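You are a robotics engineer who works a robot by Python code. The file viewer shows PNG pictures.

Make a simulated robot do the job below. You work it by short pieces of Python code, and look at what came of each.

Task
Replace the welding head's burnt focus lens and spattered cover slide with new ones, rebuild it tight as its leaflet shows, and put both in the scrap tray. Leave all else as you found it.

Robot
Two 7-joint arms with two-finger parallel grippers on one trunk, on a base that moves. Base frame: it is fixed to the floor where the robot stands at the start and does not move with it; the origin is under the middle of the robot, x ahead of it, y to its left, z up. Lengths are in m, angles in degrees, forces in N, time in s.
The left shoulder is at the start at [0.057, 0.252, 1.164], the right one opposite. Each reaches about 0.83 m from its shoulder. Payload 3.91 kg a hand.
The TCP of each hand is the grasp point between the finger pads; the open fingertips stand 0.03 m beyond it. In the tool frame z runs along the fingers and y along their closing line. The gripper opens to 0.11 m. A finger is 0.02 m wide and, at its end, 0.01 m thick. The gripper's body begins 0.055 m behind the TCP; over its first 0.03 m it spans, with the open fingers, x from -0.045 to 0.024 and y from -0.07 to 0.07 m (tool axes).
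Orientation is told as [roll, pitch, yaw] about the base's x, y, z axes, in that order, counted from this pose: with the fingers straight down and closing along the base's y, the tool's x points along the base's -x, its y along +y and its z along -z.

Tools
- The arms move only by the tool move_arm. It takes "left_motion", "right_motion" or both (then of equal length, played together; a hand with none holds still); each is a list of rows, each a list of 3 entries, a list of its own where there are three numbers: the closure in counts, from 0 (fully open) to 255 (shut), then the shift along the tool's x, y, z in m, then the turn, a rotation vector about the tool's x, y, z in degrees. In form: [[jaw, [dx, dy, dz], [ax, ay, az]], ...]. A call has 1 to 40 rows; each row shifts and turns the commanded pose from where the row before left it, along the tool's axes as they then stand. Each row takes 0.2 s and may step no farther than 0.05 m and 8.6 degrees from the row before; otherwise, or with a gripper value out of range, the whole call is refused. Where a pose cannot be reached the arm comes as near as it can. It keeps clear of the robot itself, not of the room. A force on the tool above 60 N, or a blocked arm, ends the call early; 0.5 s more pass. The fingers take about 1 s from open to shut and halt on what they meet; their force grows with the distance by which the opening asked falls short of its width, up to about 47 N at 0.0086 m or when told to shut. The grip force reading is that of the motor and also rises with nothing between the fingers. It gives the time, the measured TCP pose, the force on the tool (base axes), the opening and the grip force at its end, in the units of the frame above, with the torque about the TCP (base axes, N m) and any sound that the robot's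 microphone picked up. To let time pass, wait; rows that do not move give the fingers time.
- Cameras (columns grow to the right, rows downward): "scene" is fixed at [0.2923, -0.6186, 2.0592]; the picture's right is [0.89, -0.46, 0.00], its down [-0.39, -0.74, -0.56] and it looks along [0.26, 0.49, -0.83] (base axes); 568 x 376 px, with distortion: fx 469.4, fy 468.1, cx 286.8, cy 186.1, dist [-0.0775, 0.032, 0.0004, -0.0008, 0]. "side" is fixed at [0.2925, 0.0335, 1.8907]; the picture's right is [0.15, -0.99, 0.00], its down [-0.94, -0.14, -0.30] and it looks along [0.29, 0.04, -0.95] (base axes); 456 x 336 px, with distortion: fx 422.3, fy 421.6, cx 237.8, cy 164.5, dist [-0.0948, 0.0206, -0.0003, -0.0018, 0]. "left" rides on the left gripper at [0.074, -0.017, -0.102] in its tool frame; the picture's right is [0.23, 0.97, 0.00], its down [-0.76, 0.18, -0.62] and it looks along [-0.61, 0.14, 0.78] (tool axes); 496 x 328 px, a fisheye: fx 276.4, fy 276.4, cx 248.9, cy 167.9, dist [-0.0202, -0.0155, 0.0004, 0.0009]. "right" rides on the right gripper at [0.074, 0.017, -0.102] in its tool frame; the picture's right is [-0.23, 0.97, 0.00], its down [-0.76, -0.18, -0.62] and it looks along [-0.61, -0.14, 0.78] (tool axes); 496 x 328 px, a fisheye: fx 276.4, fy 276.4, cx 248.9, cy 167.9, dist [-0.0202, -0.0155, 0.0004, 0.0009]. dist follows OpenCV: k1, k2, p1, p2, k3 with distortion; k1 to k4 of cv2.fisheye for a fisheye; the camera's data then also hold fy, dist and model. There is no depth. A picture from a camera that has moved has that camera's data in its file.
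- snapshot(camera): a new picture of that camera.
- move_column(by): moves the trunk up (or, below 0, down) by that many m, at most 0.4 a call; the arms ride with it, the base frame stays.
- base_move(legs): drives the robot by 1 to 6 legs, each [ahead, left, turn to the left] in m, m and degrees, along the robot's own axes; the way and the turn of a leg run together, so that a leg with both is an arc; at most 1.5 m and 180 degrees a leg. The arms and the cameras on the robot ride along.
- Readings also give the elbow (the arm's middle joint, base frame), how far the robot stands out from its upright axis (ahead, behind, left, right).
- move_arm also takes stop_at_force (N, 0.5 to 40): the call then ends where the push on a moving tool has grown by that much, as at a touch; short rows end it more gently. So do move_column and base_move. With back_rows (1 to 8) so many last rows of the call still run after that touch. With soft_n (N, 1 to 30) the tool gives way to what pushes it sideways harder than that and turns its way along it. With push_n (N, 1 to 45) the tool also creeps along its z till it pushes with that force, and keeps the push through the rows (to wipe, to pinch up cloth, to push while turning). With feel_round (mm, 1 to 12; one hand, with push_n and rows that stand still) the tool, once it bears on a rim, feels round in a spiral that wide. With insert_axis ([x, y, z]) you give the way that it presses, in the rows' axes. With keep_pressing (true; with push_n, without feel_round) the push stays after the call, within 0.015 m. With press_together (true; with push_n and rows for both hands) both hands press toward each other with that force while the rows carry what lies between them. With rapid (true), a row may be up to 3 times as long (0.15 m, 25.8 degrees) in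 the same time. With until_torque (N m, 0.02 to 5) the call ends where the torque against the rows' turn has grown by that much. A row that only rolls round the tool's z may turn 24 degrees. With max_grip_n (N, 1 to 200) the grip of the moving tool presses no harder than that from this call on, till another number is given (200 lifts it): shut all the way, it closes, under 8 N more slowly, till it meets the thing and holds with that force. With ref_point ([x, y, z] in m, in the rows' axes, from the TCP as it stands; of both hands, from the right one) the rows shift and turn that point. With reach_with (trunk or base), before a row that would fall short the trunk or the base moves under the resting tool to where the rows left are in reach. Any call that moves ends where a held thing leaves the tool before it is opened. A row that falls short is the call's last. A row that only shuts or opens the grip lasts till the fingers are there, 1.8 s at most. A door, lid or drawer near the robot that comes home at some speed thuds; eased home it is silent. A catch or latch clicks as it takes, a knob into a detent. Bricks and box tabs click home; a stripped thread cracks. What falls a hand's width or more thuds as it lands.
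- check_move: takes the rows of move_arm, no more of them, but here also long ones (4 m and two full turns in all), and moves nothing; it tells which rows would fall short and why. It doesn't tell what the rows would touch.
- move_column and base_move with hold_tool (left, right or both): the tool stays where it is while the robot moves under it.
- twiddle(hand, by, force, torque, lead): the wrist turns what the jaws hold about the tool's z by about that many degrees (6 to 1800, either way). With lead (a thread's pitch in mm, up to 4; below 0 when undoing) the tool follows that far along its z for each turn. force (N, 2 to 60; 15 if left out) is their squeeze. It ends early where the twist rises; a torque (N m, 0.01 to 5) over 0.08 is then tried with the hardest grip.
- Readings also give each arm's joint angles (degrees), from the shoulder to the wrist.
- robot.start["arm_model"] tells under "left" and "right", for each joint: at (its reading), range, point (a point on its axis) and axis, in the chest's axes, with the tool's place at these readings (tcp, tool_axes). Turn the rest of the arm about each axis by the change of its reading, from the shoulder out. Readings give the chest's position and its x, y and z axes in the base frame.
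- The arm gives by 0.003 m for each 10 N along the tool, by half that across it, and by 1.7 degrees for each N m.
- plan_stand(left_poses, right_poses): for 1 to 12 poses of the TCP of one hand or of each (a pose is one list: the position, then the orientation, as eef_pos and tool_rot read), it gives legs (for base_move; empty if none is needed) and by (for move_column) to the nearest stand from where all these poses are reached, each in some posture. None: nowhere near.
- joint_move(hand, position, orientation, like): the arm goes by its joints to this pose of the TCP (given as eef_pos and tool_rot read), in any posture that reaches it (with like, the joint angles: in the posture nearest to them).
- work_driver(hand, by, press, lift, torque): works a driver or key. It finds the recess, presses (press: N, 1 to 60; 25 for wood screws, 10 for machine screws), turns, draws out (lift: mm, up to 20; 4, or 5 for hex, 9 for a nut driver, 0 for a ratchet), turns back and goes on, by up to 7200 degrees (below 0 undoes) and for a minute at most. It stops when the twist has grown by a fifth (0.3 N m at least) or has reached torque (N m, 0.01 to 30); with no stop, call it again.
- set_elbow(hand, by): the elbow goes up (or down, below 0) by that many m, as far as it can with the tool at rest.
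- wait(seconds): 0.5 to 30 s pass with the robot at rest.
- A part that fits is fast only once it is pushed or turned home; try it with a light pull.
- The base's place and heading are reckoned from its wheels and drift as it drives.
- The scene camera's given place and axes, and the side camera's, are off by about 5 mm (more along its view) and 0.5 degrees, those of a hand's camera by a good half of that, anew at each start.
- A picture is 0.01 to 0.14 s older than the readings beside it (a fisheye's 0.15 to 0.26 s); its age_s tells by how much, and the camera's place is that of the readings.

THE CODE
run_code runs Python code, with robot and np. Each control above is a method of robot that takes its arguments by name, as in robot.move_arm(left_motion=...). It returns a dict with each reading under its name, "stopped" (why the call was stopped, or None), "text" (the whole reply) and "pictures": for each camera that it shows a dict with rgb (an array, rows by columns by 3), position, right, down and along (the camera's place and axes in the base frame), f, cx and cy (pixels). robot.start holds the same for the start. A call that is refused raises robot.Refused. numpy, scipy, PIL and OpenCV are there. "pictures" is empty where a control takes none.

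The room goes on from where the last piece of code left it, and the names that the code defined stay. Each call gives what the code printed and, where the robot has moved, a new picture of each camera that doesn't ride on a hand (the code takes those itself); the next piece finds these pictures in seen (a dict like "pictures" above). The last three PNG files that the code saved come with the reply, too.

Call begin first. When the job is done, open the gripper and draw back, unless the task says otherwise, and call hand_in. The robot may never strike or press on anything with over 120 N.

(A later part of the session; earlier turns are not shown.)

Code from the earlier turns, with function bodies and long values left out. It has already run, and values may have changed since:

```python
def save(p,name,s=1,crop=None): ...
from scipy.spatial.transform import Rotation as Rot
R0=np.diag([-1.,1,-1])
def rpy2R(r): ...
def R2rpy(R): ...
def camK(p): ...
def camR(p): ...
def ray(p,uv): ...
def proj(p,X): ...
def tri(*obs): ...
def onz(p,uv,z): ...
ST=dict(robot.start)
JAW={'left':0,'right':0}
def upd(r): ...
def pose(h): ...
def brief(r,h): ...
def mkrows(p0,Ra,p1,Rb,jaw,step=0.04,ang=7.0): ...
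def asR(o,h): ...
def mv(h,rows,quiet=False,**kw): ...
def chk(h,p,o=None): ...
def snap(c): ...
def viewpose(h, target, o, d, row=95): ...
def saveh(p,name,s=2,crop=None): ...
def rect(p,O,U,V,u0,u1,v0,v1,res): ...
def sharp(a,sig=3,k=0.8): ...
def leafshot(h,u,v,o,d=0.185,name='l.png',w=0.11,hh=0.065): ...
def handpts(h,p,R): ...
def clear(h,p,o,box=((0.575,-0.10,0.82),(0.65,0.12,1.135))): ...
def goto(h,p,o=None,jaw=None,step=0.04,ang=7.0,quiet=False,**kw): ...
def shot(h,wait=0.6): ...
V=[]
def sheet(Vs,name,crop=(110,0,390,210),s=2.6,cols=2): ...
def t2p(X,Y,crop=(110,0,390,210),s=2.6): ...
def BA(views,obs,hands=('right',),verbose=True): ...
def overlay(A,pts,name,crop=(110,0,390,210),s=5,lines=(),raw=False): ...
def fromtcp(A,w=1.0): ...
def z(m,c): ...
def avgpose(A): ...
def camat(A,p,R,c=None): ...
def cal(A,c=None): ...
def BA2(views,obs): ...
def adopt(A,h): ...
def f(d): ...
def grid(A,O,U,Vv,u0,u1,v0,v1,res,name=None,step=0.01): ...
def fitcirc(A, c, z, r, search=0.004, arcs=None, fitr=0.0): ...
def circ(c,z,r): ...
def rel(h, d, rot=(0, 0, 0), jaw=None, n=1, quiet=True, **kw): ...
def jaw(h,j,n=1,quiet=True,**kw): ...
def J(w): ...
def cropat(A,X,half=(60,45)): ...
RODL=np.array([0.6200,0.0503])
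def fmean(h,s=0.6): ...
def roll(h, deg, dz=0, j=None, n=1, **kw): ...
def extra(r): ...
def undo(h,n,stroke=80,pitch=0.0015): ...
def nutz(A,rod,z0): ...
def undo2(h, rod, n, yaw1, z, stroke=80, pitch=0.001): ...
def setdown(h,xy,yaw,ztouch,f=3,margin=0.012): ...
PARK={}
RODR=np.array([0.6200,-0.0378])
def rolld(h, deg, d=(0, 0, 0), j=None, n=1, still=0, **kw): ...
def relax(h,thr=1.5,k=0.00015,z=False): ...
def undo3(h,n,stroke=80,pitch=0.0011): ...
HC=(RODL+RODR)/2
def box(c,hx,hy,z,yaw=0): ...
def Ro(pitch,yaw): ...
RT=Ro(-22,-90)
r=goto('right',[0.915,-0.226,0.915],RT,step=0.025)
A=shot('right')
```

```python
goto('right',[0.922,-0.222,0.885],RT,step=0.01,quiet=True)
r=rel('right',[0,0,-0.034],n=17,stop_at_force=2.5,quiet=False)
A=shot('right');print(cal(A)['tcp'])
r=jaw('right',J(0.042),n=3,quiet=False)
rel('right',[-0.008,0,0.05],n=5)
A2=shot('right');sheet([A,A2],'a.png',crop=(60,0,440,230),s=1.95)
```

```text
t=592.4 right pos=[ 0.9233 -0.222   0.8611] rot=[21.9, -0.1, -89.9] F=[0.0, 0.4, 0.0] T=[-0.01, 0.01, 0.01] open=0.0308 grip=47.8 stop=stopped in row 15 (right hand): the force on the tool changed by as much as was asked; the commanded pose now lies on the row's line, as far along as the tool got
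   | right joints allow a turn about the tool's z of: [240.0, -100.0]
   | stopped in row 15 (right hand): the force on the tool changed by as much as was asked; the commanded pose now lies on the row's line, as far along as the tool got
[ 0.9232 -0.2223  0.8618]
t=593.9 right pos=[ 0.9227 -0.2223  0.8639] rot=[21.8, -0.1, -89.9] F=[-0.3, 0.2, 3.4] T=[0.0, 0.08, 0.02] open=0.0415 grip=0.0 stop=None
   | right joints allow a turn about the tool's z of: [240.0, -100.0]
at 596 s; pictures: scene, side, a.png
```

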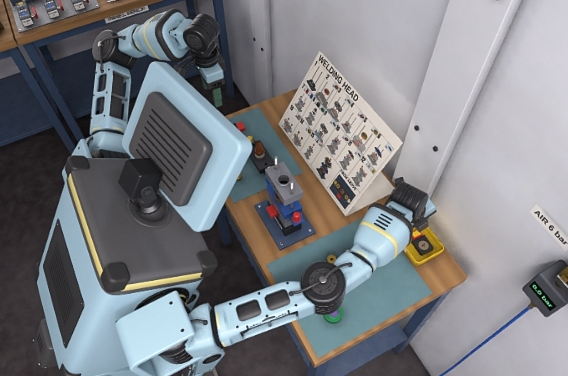

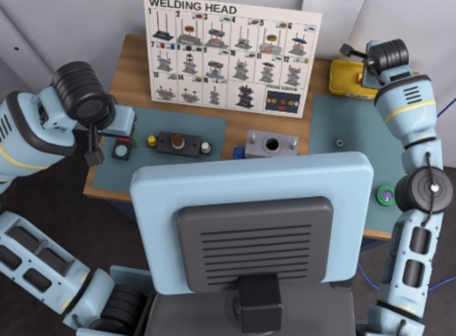

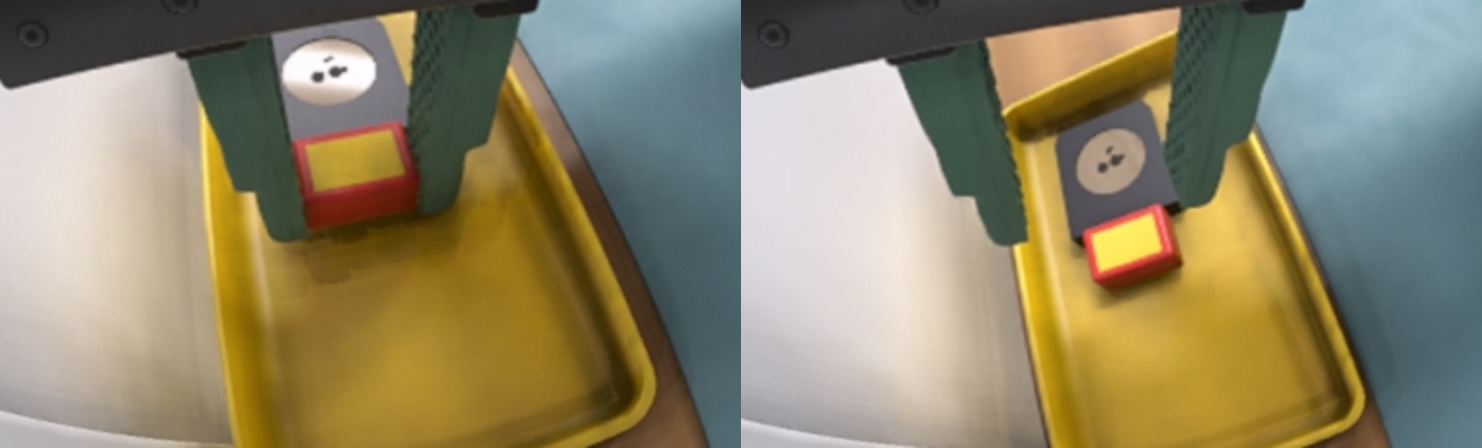

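```python
goto('right',[0.84,-0.23,0.99],RT,quiet=True)
goto('right',[0.68,-0.25,1.06],[0,0,-90],quiet=True)
r=upd(robot.move_column(by=0.12,hold_tool='both'));print(r['chest position'],r['stopped'])
def fine(h,p,o,tol=0.0007,n=3):
    for i in range(n):
        A=shot(h,0.5);pp,R=avgpose(A);e=np.array(p)-pp;rv=np.degrees(Rot.from_matrix(asR(o,h)@R.T).as_rotvec())
        if np.abs(e).max()<tol and np.abs(rv).max()<0.3:break
        rel(h,e,rv)
    return e,rv
goto('right',[0.64,-0.2,1.16],[0,0,-90],jaw=J(0.075),quiet=True)
goto('right',[*HC,1.14],[0,0,-90],quiet=True)
goto('right',[*HC,1.08],[0,0,-90],step=0.015,quiet=True);print(fine('right',[*HC,1.08],[0,0,-90]))
HS_a=shot('right')
r=goto('right',[*HC,1.05],[0,0,-90],step=0.006,quiet=True)
r=goto('right',[*HC,1.037],[0,0,-90],step=0.003,stop_at_force=4)
A=shot('right');print(cal(A)['tcp'],R2rpy(cal(A)['R']))
overlay(A,[[*RODL,1.08],[*RODR,1.08]],'a.png',crop=(110,0,390,220),s=4.5,lines=[box(HC,0.0278,0.055,1.031)])
```

```text
[0.18, -0.0001, 1.1747] None
(array([ 0.0001, -0.0007, -0.0007]), array([-0.0686, -0.0063, -0.022 ]))
t=612.8 right pos=[0.6196 0.0062 1.0366] rot=[0.0, 0.0, -90.0] F=[-0.2, -0.7, 0.0] T=[-0.01, 0.02, 0.03] open=0.0749 grip=0.0 stop=None
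   | right joints allow a turn about the tool's z of: [210.0, -160.0]
[0.6193 0.0061 1.037 ] [  0.004    0.0665 -89.9785]
at 613 s; pictures: scene, side, a.png
```

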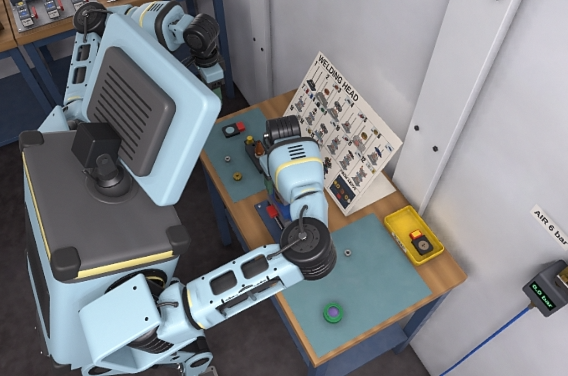

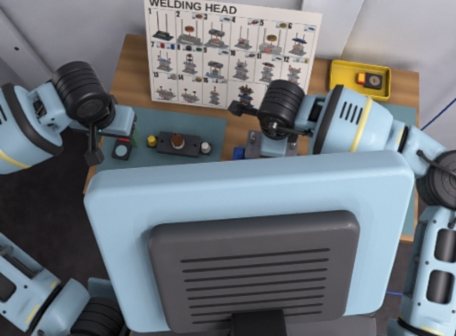

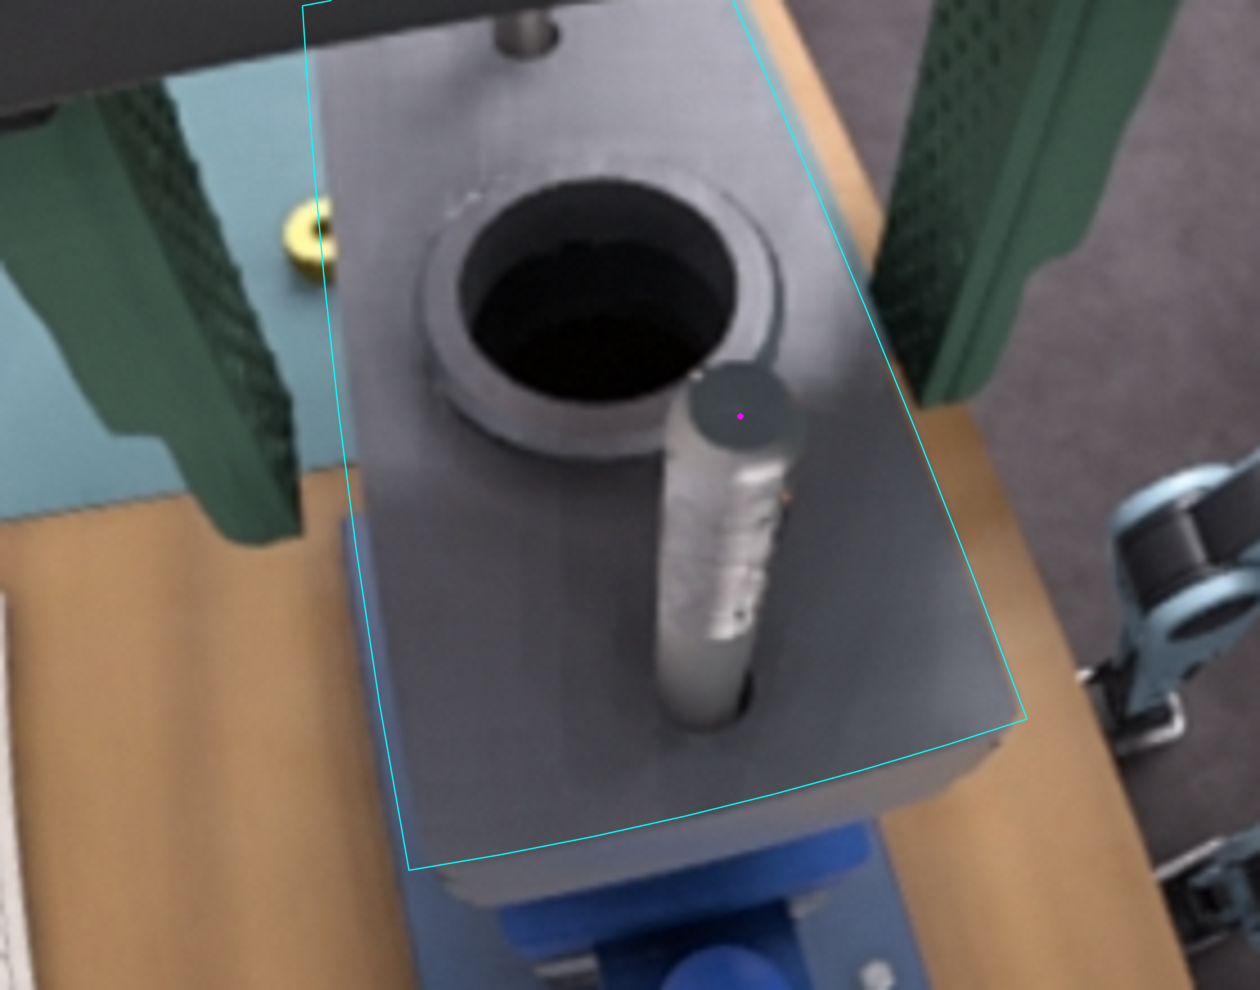

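```python
jaw('right',255,max_grip_n=200,quiet=False)
print(relax('right'));print(relax('right'))
HS0=shot('right');print(cal(HS0)['tcp'],R2rpy(cal(HS0)['R']))
HSV=[]
for dz in(0.004,0.012,0.02,0.02,0.016):
    r=rel('right',[0,0,dz],n=int(dz/0.002),stop_at_force=15);F,T,d=relax('right');print(ST['right_eef_pos'],ST['right_tool_rot'],F,T,ST['right_opening'],extra(r))
    HSV.append(shot('right'))
    if r['stopped']:break
sheet([HS0,HSV[0],HSV[-2],HSV[-1]],'a.png')
```

```text
t=615.0 right pos=[0.6193 0.0062 1.0367] rot=[-0.1, -0.2, -90.0] F=[0.4, 0.7, 0.7] T=[0.03, 0.03, -0.02] open=0.0558 grip=47.5 stop=None
   | right joints allow a turn about the tool's z of: [210.0, -160.0]
(array([ 0.1,  0.5, -0.5]), array([ 0.06, -0.02, -0.01]), array([0., 0., 0.]))
(array([0.6, 1.2, 0.3]), array([ 0.06,  0.06, -0.02]), array([0., 0., 0.]))
[0.6188 0.006  1.0364] [ -0.0859  -0.167  -89.9379]
[0.62, 0.0059, 1.0395] [-0.1, -0.3, -90.0] [-0.1  0.1 -3.5] [ 0.01 -0.02  0.  ] 0.0558 []
[0.6204, 0.0057, 1.0514] [0.0, -0.3, -90.0] [-1.2  0.9 -2.7] [ 0.03  0.   -0.04] 0.0558 []
[0.6194, 0.0057, 1.0723] [-0.1, -0.3, -90.0] [ 0.4  0.1 -1.7] [-0.02  0.02  0.  ] 0.0558 []
[0.6198, 0.0057, 1.0921] [-0.1, -0.3, -90.0] [-0.2  0.1 -3.2] [ 0.03  0.01 -0.03] 0.0558 []
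[0.6194, 0.0051, 1.1086] [-0.1, -0.3, -90.0] [ 0.4  2.8 -3.7] [0.1  0.   0.02] 0.0558 []
at 632 s; pictures: scene, side, a.png
```

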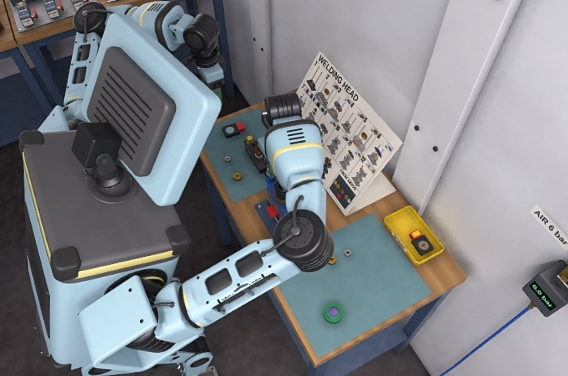

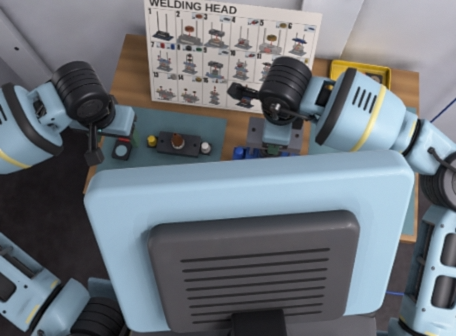

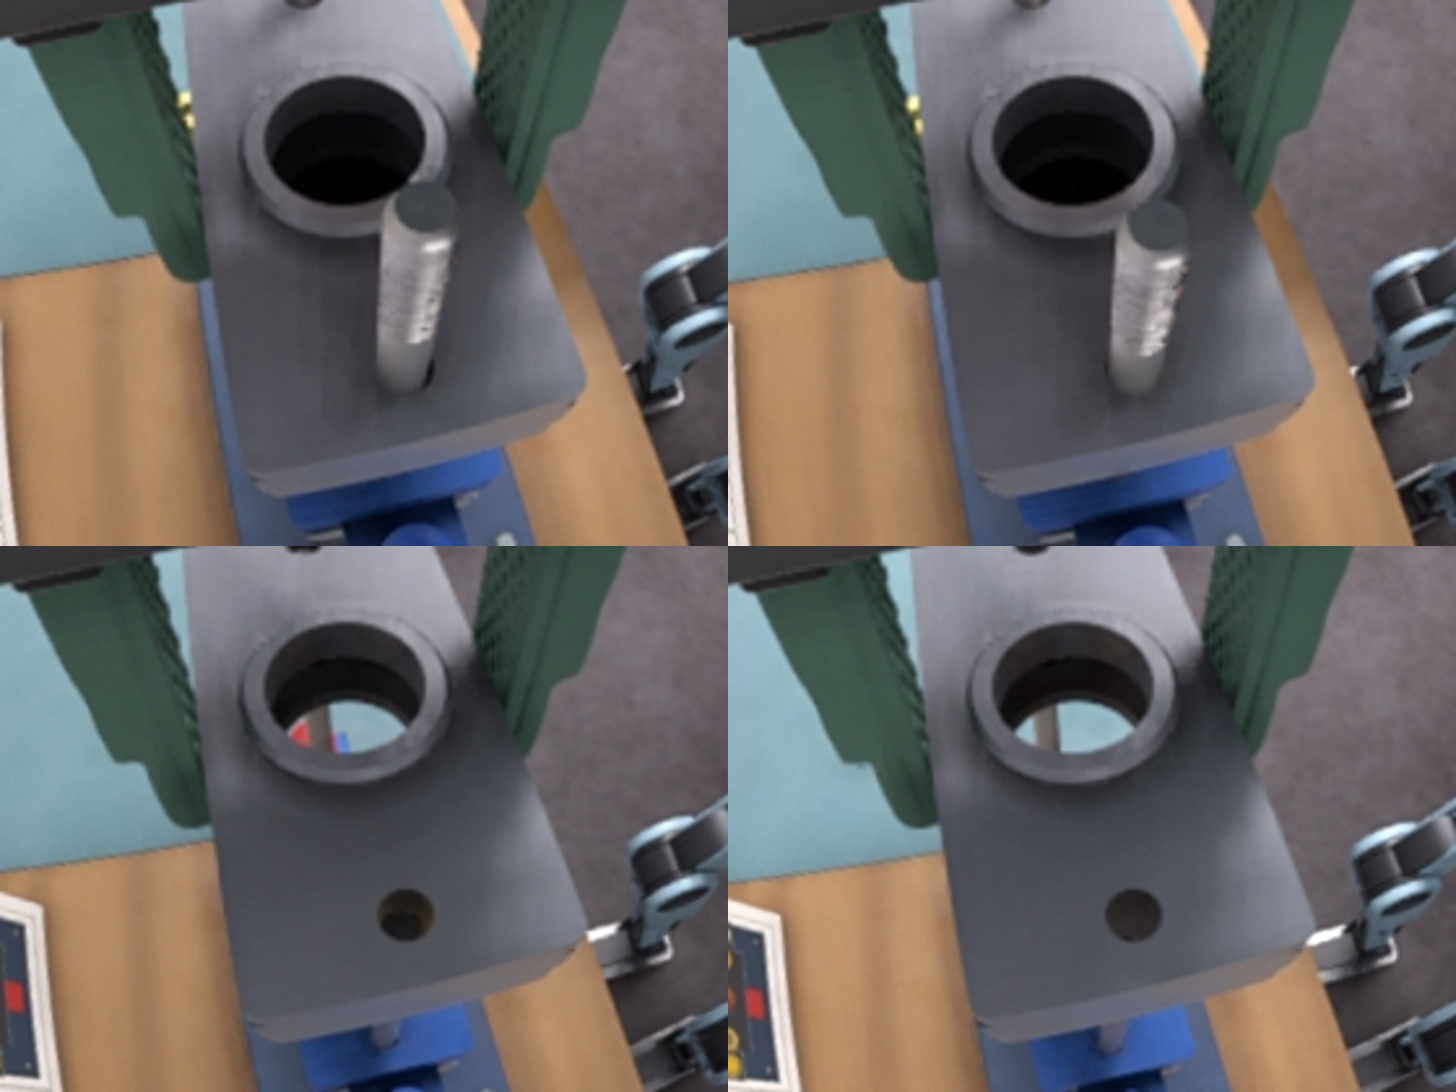

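```python
r=rel('right',[0,0,0.014],n=7,stop_at_force=10,quiet=False)
HS2=shot('right');print(cal(HS2)['tcp'])
def settle(h,lim=-0.8):
    F,T=fmean(h);print(F,T)
    for i in range(5):
        if F[2]>lim:break
        rel(h,[0,0,-0.0007]);F,T=fmean(h);print(F,T)
if not r['stopped']:
    rel('right',[0,0,0.03],n=3)
    goto('right',[0.705,-0.29,1.15],[0,0,-90],step=0.03,quiet=True)
    r=setdown('right',(0.71,-0.29),-90,0.856,f=5,margin=0.009);settle('right')
    HS3=shot('right');PARK['hs']=(cal(HS3)['tcp'].copy(),-90);print(PARK['hs'],R2rpy(cal(HS3)['R']))
    jaw('right',J(0.075));HS4=shot('right')
    rel('right',[0,0,0.06],n=5)
    A=shot('right')
    sheet([HS2,HS3,HS4,A],'a.png')
```

```text
t=633.5 right pos=[0.6209 0.0051 1.1216] rot=[-0.1, -0.3, -90.0] F=[0.6, 0.4, -3.3] T=[0.01, 0.01, -0.03] open=0.0558 grip=46.7 stop=None
   | right joints allow a turn about the tool's z of: [220.0, -160.0]
[0.6202 0.0052 1.1213]
t=644.4 right pos=[ 0.7081 -0.2905  0.856 ] rot=[-0.1, -0.3, -89.9] F=[0.5, -0.1, -2.7] T=[-0.03, 0.02, -0.04] open=0.0558 grip=46.7 stop=stopped in row 10 (right hand): the force on the tool changed by as much as was asked; the commanded pose now lies on the row's line, as far along as the tool got
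   | right joints allow a turn about the tool's z of: [220.0, -120.0]
   | stopped in row 10 (right hand): the force on the tool changed by as much as was asked; the commanded pose now lies on the row's line, as far along as the tool got
[-0.3  1.  -2.7] [-0.02  0.    0.  ]
[-0.1 -0.1 -0.9] [ 0.09 -0.06  0.02]
[-0.5 -0.6 -0.1] [ 0.13  0.06 -0.01]
(array([ 0.708 , -0.2905,  0.8564]), -90) [ -0.0975  -0.3282 -89.9826]
at 651 s; pictures: scene, side, a.png
```

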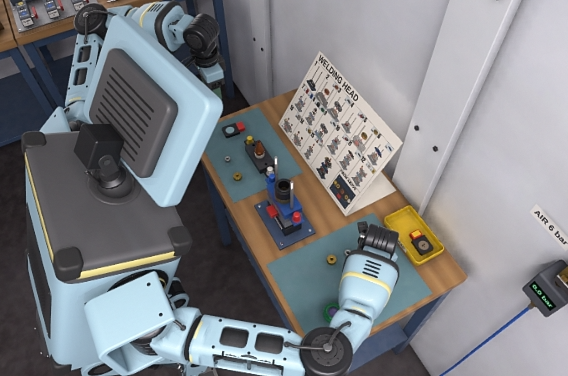

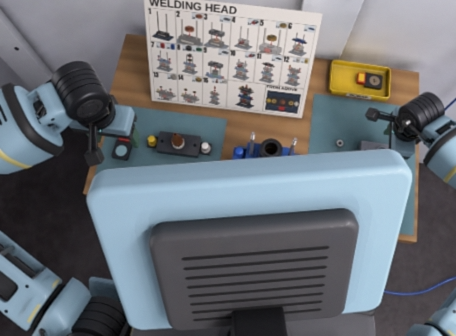

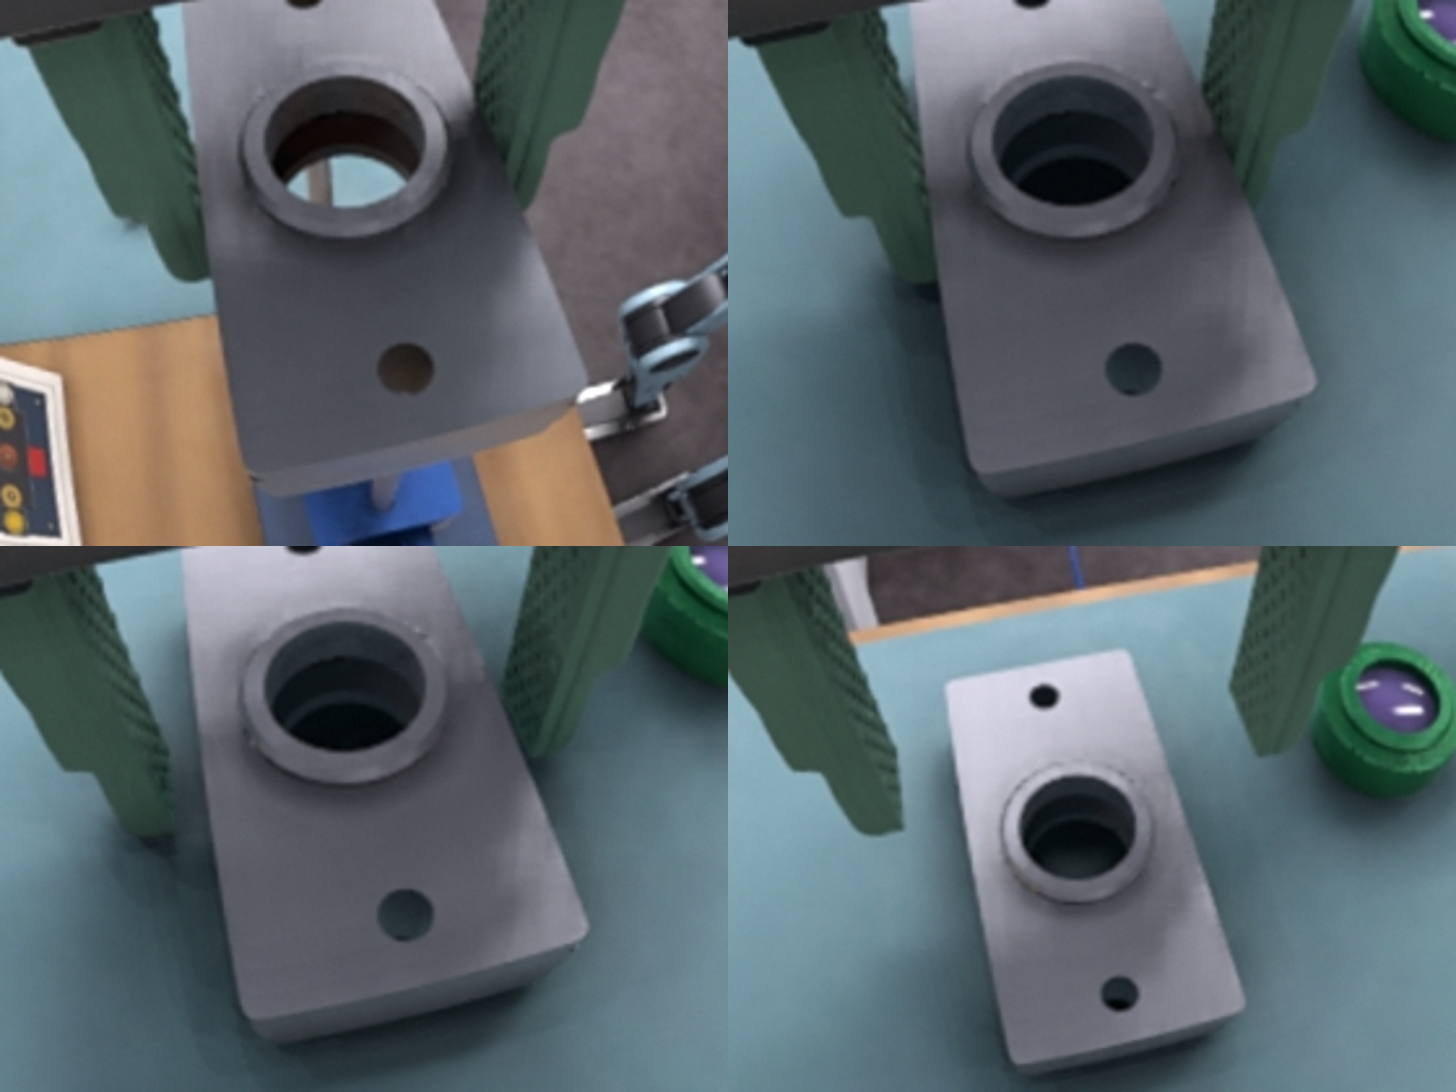

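```python
B=camat(V[0],np.zeros(3),np.eye(3))
for X,Y in[(1153,369),(1200,363),(1232,340),(1262,280),(1280,228),(1337,195),(1400,60)]:
    d=ray(B,t2p(X,Y,s=5));print([ (B['position']+d*(xx-B['position'][0])/d[0]).round(4) for xx in(0.0095,0.011)])
goto('right',[0.68,-0.27,1.02],[0,0,-90],quiet=True)
goto('right',[0.58,-0.22,1.08],[0,0,0],jaw=J(0.057),quiet=True)
goto('right',[0.54,-0.15,1.08],[0,-45,0],quiet=True)
for p in([0.54,0.0062,1.05],[0.54,0.0062,0.985],[0.602,0.0062,0.983]): chk('right',p,[0,-45,0])
```

```text
[array([ 0.0095, -0.0545,  0.0294]), array([ 0.011 , -0.0529,  0.0264])]
[array([ 0.0095, -0.0613,  0.0309]), array([ 0.011 , -0.0596,  0.0279])]
[array([ 0.0095, -0.0645,  0.0273]), array([ 0.011 , -0.0627,  0.0244])]
[array([ 0.0095, -0.0642,  0.0153]), array([ 0.011 , -0.0624,  0.0126])]
[array([ 0.0095, -0.0628,  0.0056]), array([ 0.011 , -0.0611,  0.0032])]
[array([ 0.0095, -0.0688,  0.0019]), array([ 0.011 , -0.0669, -0.0004])]
[array([ 0.0095,  0.0444, -0.0439]), array([ 0.011 ,  0.0437, -0.0452])]
OFF 0.0116 6.5
t=656.9 right pos=[ 0.5472 -0.1591  1.0802] rot=[0.3, -38.5, -0.2] F=[0.3, -0.3, 0.5] T=[0.02, -0.02, -0.01] open=0.0566 grip=0.0 stop=None
   | right hand out of reach, approached as far as the arm can: row 7 (row 7: joint 4 at its end (1 is at the shoulder); short by 0.011 m and 6.0 degrees)
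   | right joints allow a turn about the tool's z of: [260.0, -100.0]
CHK right [0.54, 0.0062, 1.05] every row is in reach
CHK right [0.54, 0.0062, 0.985] every row is in reach
CHK right [0.602, 0.0062, 0.983] every row is in reach
at 657 s; pictures: scene, side
```

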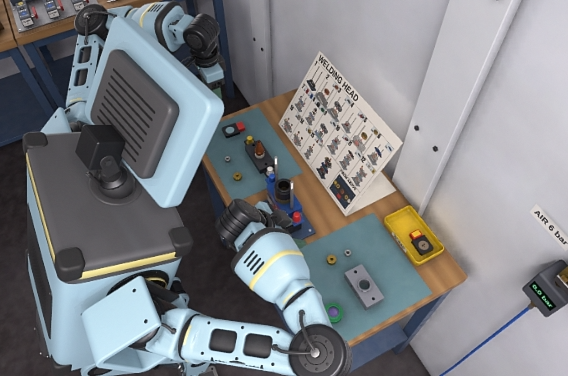

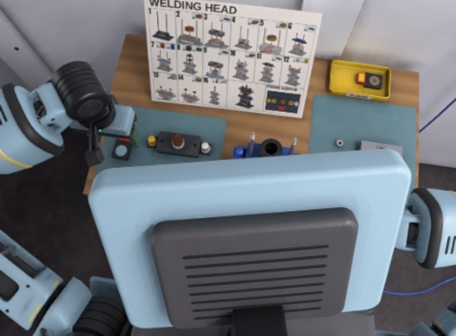

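```python
O45=[0,-45,0]
goto('right',[0.55,-0.06,1.05],O45,quiet=True)
goto('right',[0.555,0.0062,1.025],O45,quiet=True);print(fine('right',[0.555,0.0062,1.025],O45))
TB0=A=shot('right');print(cal(A)['tcp'],ST['right_elbow'],ST['right_joint angles'])
def vline(c,z0,z1):return np.array([[*c,z] for z in np.linspace(z0,z1,8)])
L=[circ(HC,z,0.025) for z in(0.954,0.971,1.003)]+[circ(HC,1.008,0.018),box(HC,0.0278,0.055,0.954),vline(RODL,0.954,1.08),vline(RODR,0.954,1.08)]
overlay(A,[],'a.png',crop=(150,20,370,200),s=6,lines=L)
overlay(A,[],'b.png',crop=(150,20,370,200),s=6)
```

```text
(array([ 0.    ,  0.0001, -0.0003]), array([ 0.0126, -0.2319,  0.0674]))
[0.555  0.006  1.0254] [0.5289, -0.277, 1.2135] [123.4, 9.8, -97.4, 126.8, -126.2, 100.5, -63.9]
at 662 s; pictures: scene, side, a.png, b.png
```

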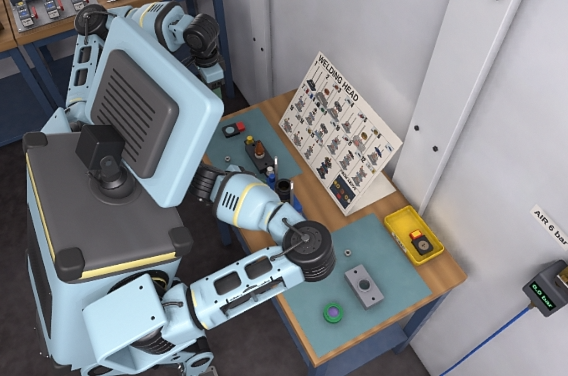

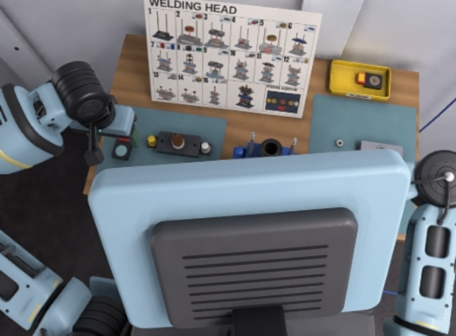

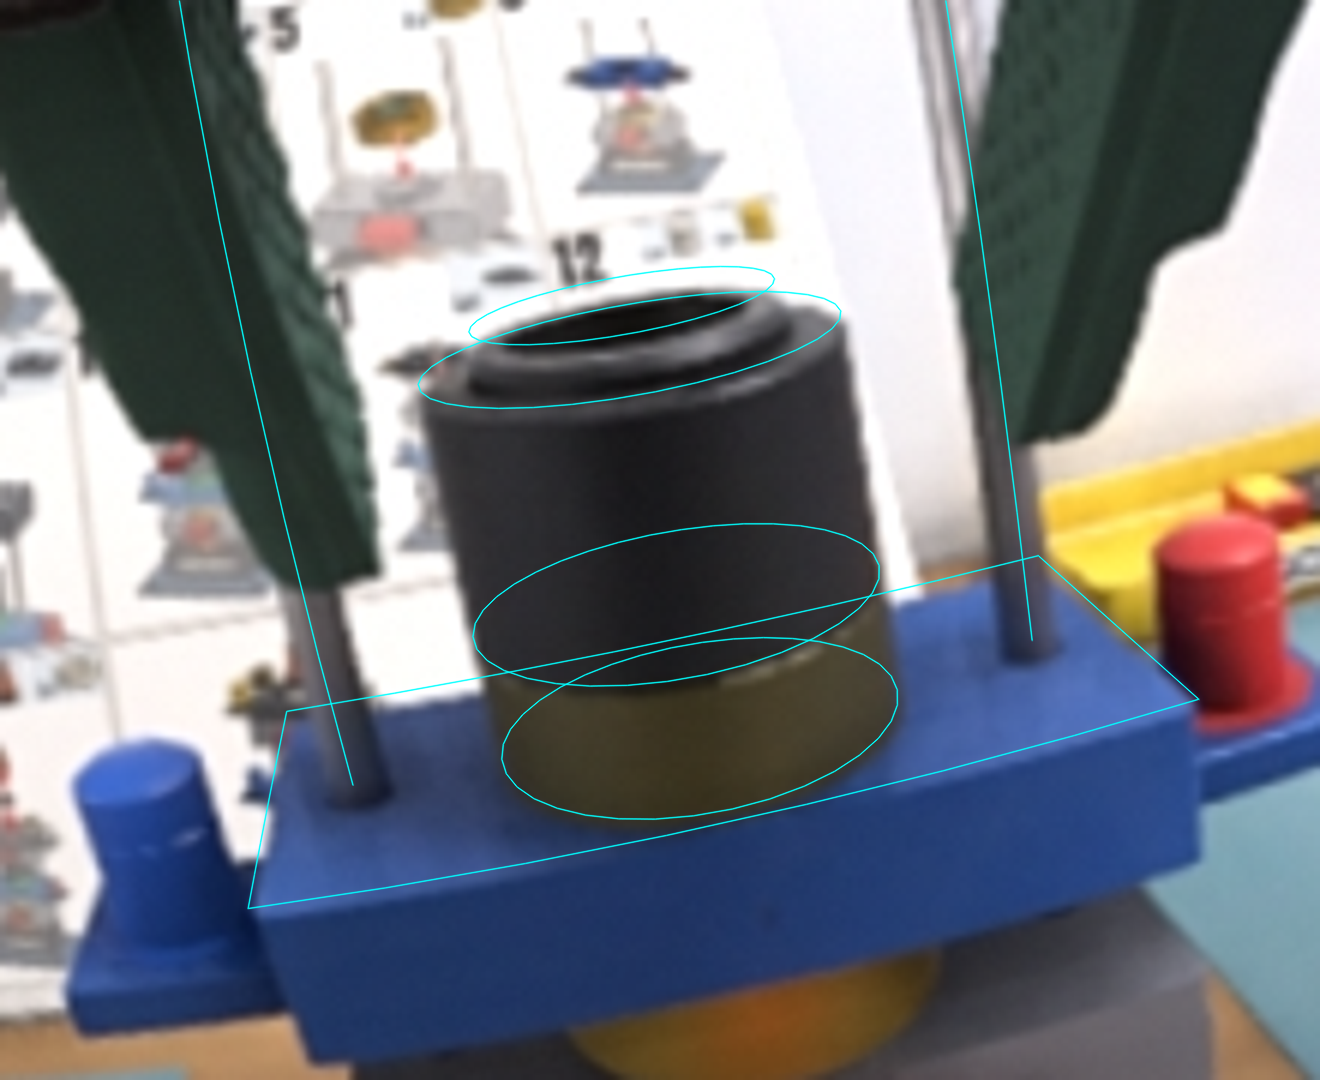

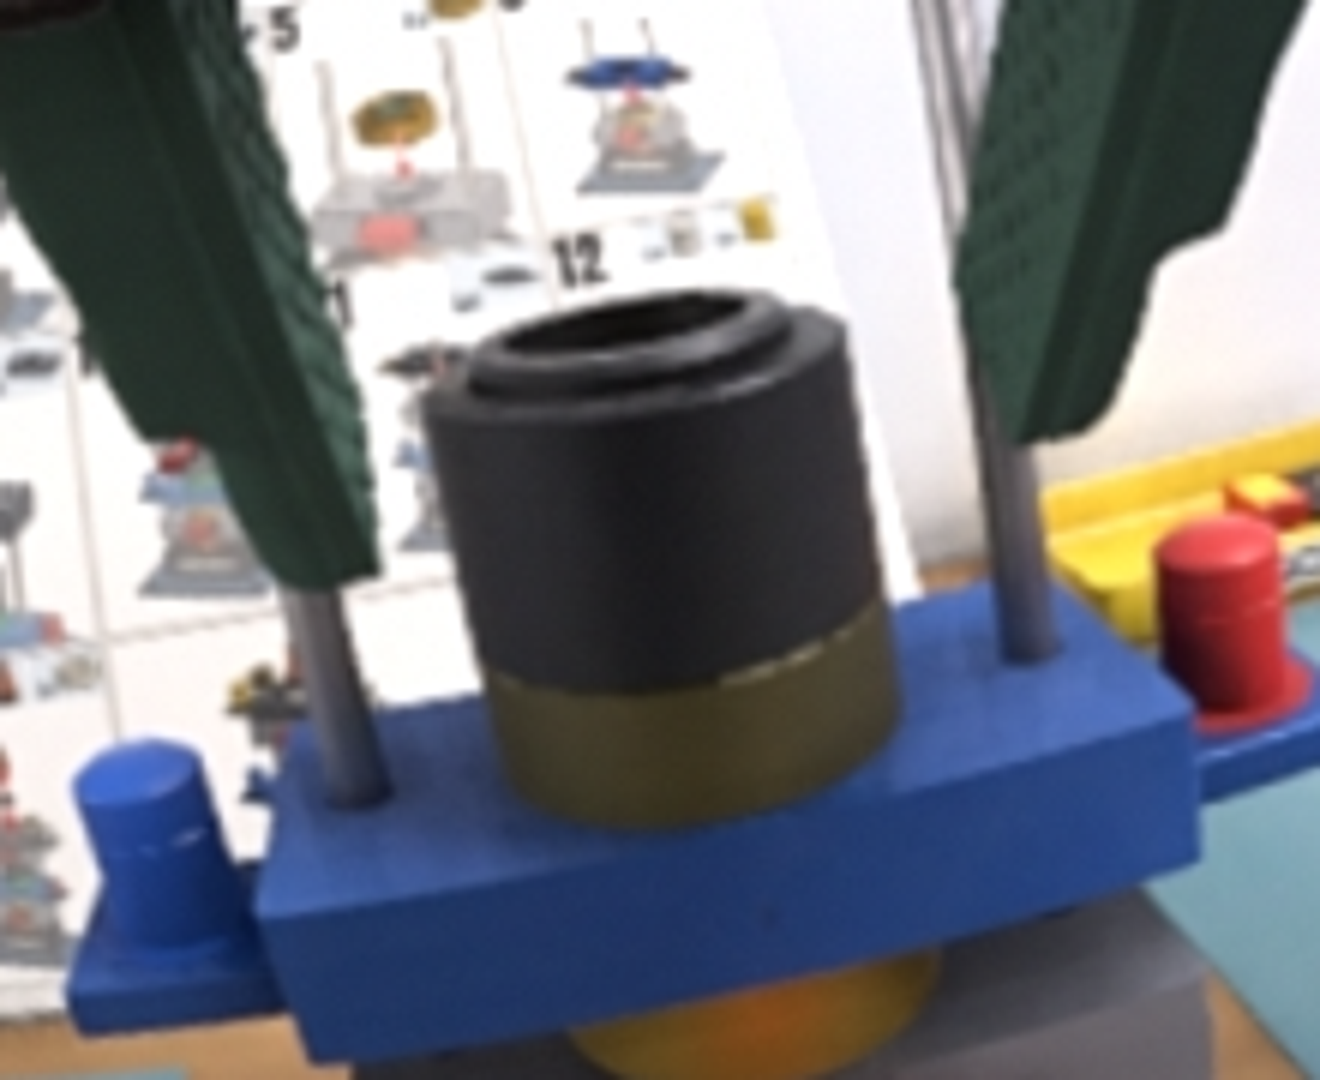

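```python
goto('right',[0.56,0.0062,1.002],O45,step=0.01,quiet=True)
r=goto('right',[0.585,0.0062,1.002],O45,step=0.005,stop_at_force=3,quiet=True);print(fine('right',[0.585,0.0062,1.002],O45))
r=rel('right',[0.017,0,0],n=8,stop_at_force=3,quiet=False)
A=TB1=shot('right');print(cal(A)['tcp'],R2rpy(cal(A)['R']))
overlay(A,[],'a.png',crop=(130,20,390,210),s=5,lines=[circ(HC,z,0.025) for z in(0.953,0.970,1.002)])
```

```text
(array([ 0.0003, -0.0002, -0.0001]), array([0.2127, 0.2743, 0.1515]))
t=668.8 right pos=[0.6016 0.0063 1.0023] rot=[-0.3, -45.1, 0.1] F=[0.3, -0.6, -0.2] T=[-0.01, 0.03, 0.0] open=0.0566 grip=0.1 stop=None
   | right joints allow a turn about the tool's z of: [270.0, -130.0]
[0.6014 0.0065 1.0025] [ -0.3635 -45.234    0.1152]
at 669 s; pictures: scene, side, a.png
```

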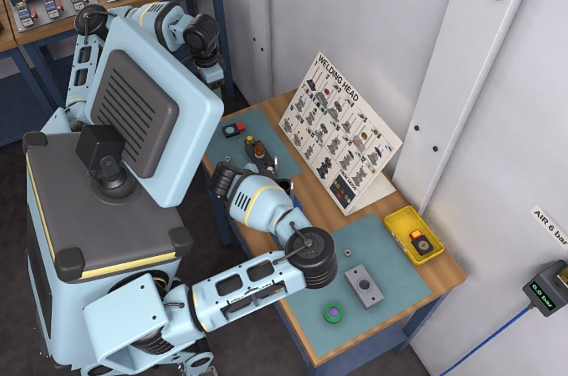

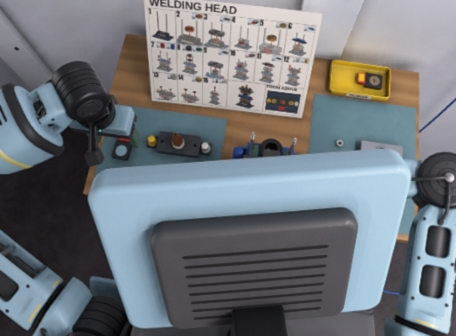

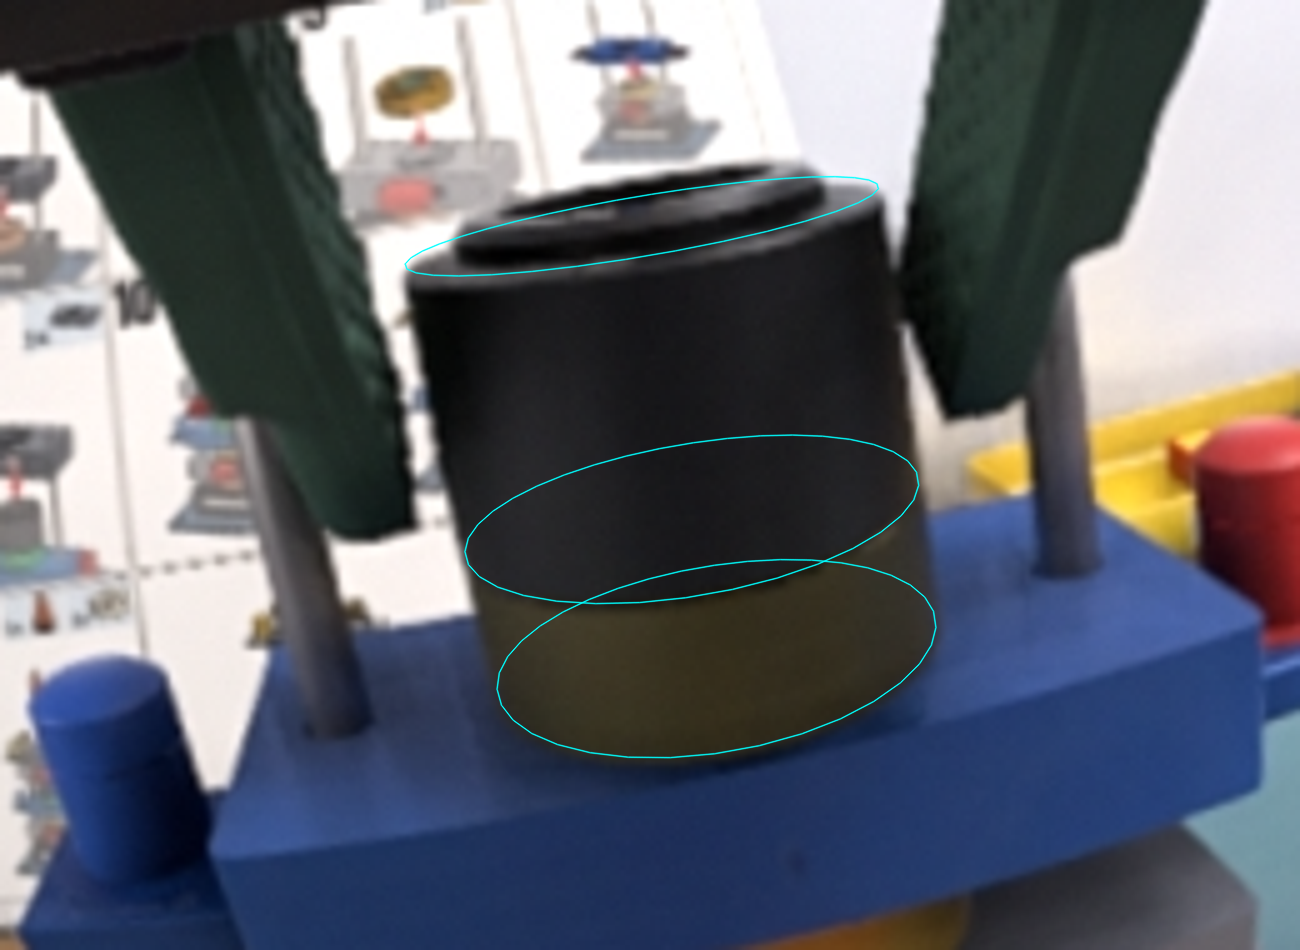

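```python
jaw('right',255,max_grip_n=30,quiet=False);print(relax('right'))
TB2=shot('right');print(cal(TB2)['tcp'],R2rpy(cal(TB2)['R']))
r=rel('right',[0,0,0.013],n=7,stop_at_force=8,quiet=False)
TB3=shot('right');print(cal(TB3)['tcp'],fmean('right'))
sheet([TB2,TB3],'a.png',crop=(130,20,390,210),s=2.8)
for p in([0.555,0.0062,1.015],[0.56,-0.12,1.0],[0.57,-0.2,0.98],[0.57,-0.2,0.855]): chk('right',p,O45)
```

```text
t=670.1 right pos=[0.6014 0.0061 1.0023] rot=[-0.2, -45.1, 0.5] F=[0.2, -0.2, -0.7] T=[0.01, 0.03, -0.04] open=0.0515 grip=26.8 stop=None
   | right joints allow a turn about the tool's z of: [270.0, -130.0]
(array([-0.8, -0.4,  0.5]), array([-0.01, -0.03, -0.04]), array([0., 0., 0.]))
[0.6017 0.0066 1.0025] [ -0.2026 -45.1639   0.4694]
t=673.1 right pos=[0.6014 0.0059 1.0145] rot=[-0.2, -45.1, 0.5] F=[0.7, -0.6, -1.0] T=[0.0, 0.02, 0.02] open=0.0515 grip=27.4 stop=None
   | right joints allow a turn about the tool's z of: [270.0, -120.0]
[0.6016 0.0062 1.0152] (array([ 0.5, -0.1, -0.7]), array([-0.02, -0.01,  0.02]))
CHK right [0.555, 0.0062, 1.015] every row is in reach
CHK right [0.56, -0.12, 1.0] every row is in reach
CHK right [0.57, -0.2, 0.98] right hand would fall short: row 5 (row 5: joint 4 at its end (1 is at the shoulder); short by 0.011 m and 0.0 degrees; the last pose is in reach with the trunk moved by 0.05 m; with reach_with the robot looks for a place from which the rows are in reach)
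CHK right [0.57, -0.2, 0.855] right hand would fall short: row 6 (row 6: joint 3, 5 at its end (1 is at the shoulder); short by 0.008 m and 0.0 degrees; another posture of the arm reaches the last pose; with reach_with the robot looks for a place from which the rows are in reach)
at 674 s; pictures: scene, side, a.png
```

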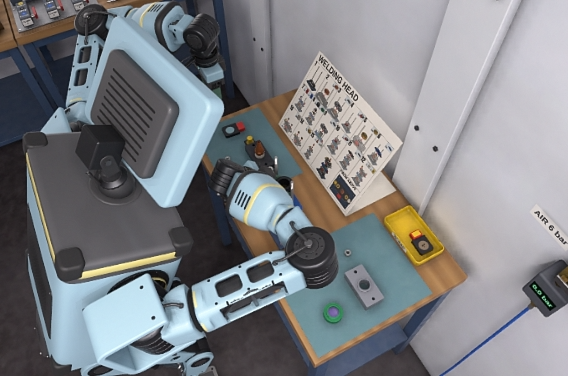

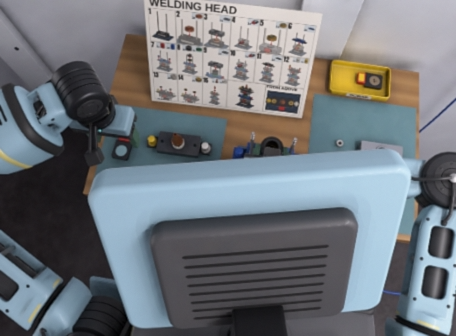

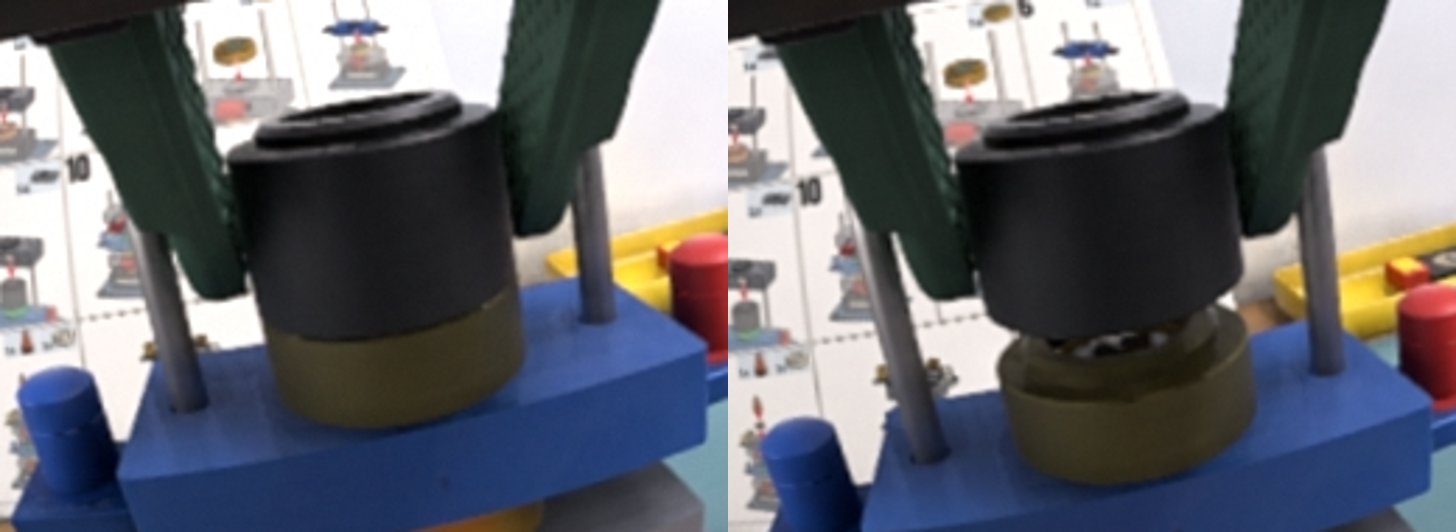

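```python
def pathrows(h,wps,step=0.05,ang=8.5):
    p0,Ra=pose(h);rows=[];ends=[]
    for p,o in wps:
        Rb=asR(o,h);rows+=mkrows(p0,Ra,np.array(p,float),Rb,JAW[h],step,ang);p0,Ra=np.array(p,float),Rb;ends.append(len(rows))
    return rows,ends
def chkpath(h,wps):
    rows,ends=pathrows(h,wps);r=robot.check_move(**{h+'_motion':rows[:40]});print(ends,r['text']);return 'every row' in r['text']
def tilt(c,zt,yaw,a=0.003):
    # TCP for a 45 degree grasp of a ring centred at c, fingertip centre at height zt
    u=np.array([np.cos(np.radians(yaw)),np.sin(np.radians(yaw))]);return np.r_[np.array(c[:2])+u*(a-0.02121),zt+0.02121],[0,-45,yaw]
for yw in(0,20,40,60):
    chkpath('right',[([0.55,0.0062,1.02],O45),([0.55,-0.08,1.02],[0,-45,yw/3]),tilt((0.60,-0.19),0.96,yw),tilt((0.60,-0.19),0.833,yw),tilt((0.60,-0.19),0.92,yw),tilt((0.60,-0.311),0.92,yw),tilt((0.60,-0.311),0.831,yw)])
```

```text
[2, 4, 7, 10, 12, 15, 17] right hand would fall short: row 17 (row 17: joint 5 at its end (1 is at the shoulder); short by 0.03 m and 0.0 degrees; another posture of the arm reaches the last pose; with reach_with the robot looks for a place from which the rows are in reach)
[2, 4, 7, 10, 12, 15, 17] every row is in reach
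[2, 4, 8, 11, 13, 16, 18] right hand would fall short: row 16 (row 16: joint 7 at its end (1 is at the shoulder); short by 0.009 m and 0.0 degrees; another posture of the arm reaches the last pose; with reach_with the robot looks for a place from which the rows are in reach)
[2, 5, 10, 13, 15, 18, 20] right hand would fall short: row 10, 16, 17, 18 (row 10: joint 3, 7 at its end (1 is at the shoulder); short by 0.008 m and 2.0 degrees; another posture of the arm reaches the last pose; with reach_with the robot looks for a place from which the rows are in reach)
at 674 s; pictures: scene, side
```

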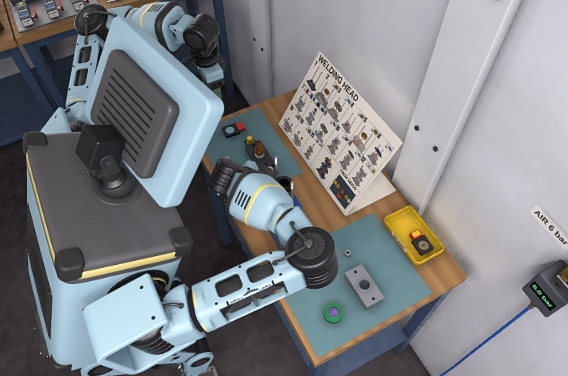

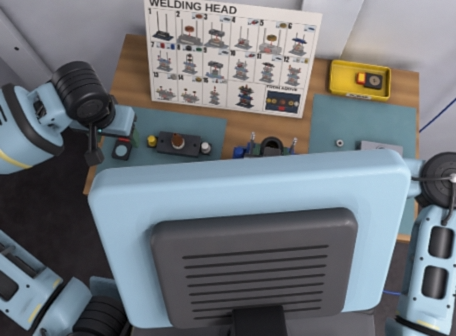

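```python
r=rel('right',[-0.05,0,0.004],n=10,stop_at_force=5,quiet=False)
if not r['stopped']:
    goto('right',[0.55,-0.08,1.02],[0,-45,7],quiet=True)
    goto('right',*tilt((0.60,-0.19),0.96,20),quiet=True)
    goto('right',*tilt((0.60,-0.19),0.88,20),quiet=True);print(ST['right_elbow'],ST['right_joint angles'])
    goto('right',*tilt((0.60,-0.19),0.843,20),step=0.012,quiet=True)
    r=rel('right',[0,0,-0.018],n=12,stop_at_force=3,quiet=False)
    TB4=shot('right');print(cal(TB4)['tcp'],R2rpy(cal(TB4)['R']),fmean('right'))
    sheet([TB3,TB4],'a.png',crop=(130,20,390,210),s=2.8)
```

```text
t=676.7 right pos=[0.5521 0.007  1.0178] rot=[-0.2, -45.1, 0.5] F=[0.4, -0.8, -1.1] T=[-0.01, 0.0, 0.02] open=0.0515 grip=26.8 stop=None
   | right joints allow a turn about the tool's z of: [250.0, -130.0]
OFF 0.0751 7.4
t=678.8 right pos=[ 0.5671 -0.127   1.0056] rot=[-0.2, -45.0, 12.7] F=[0.7, 0.4, -1.1] T=[0.01, 0.03, -0.02] open=0.0515 grip=26.7 stop=None
   | right hand out of reach, approached as far as the arm can: row 2 (row 2: joint 4 at its end (1 is at the shoulder); short by 0.011 m and 1.0 degrees)
   | right joints allow a turn about the tool's z of: [310.0, -120.0]
[0.3912, -0.5245, 1.1463] [113.8, 59.3, -119.4, 138.2, -161.1, 57.9, -95.0]
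t=683.6 right pos=[ 0.5866 -0.1955  0.8547] rot=[0.2, -45.2, 19.7] F=[0.0, -0.1, -0.4] T=[-0.02, -0.06, 0.01] open=0.0515 grip=27.3 stop=stopped in row 8 (right hand): the force on the tool changed by as much as was asked; the commanded pose now lies on the row's line, as far along as the tool got
   | right joints allow a turn about the tool's z of: [350.0, -50.0]
   | stopped in row 8 (right hand): the force on the tool changed by as much as was asked; the commanded pose now lies on the row's line, as far along as the tool got
[ 0.5855 -0.196   0.855 ] [  0.263  -45.1901  19.8032] (array([0.8, 0.1, 0.7]), array([-0.03, -0.02,  0.03]))
at 685 s; pictures: scene, side, a.png
```

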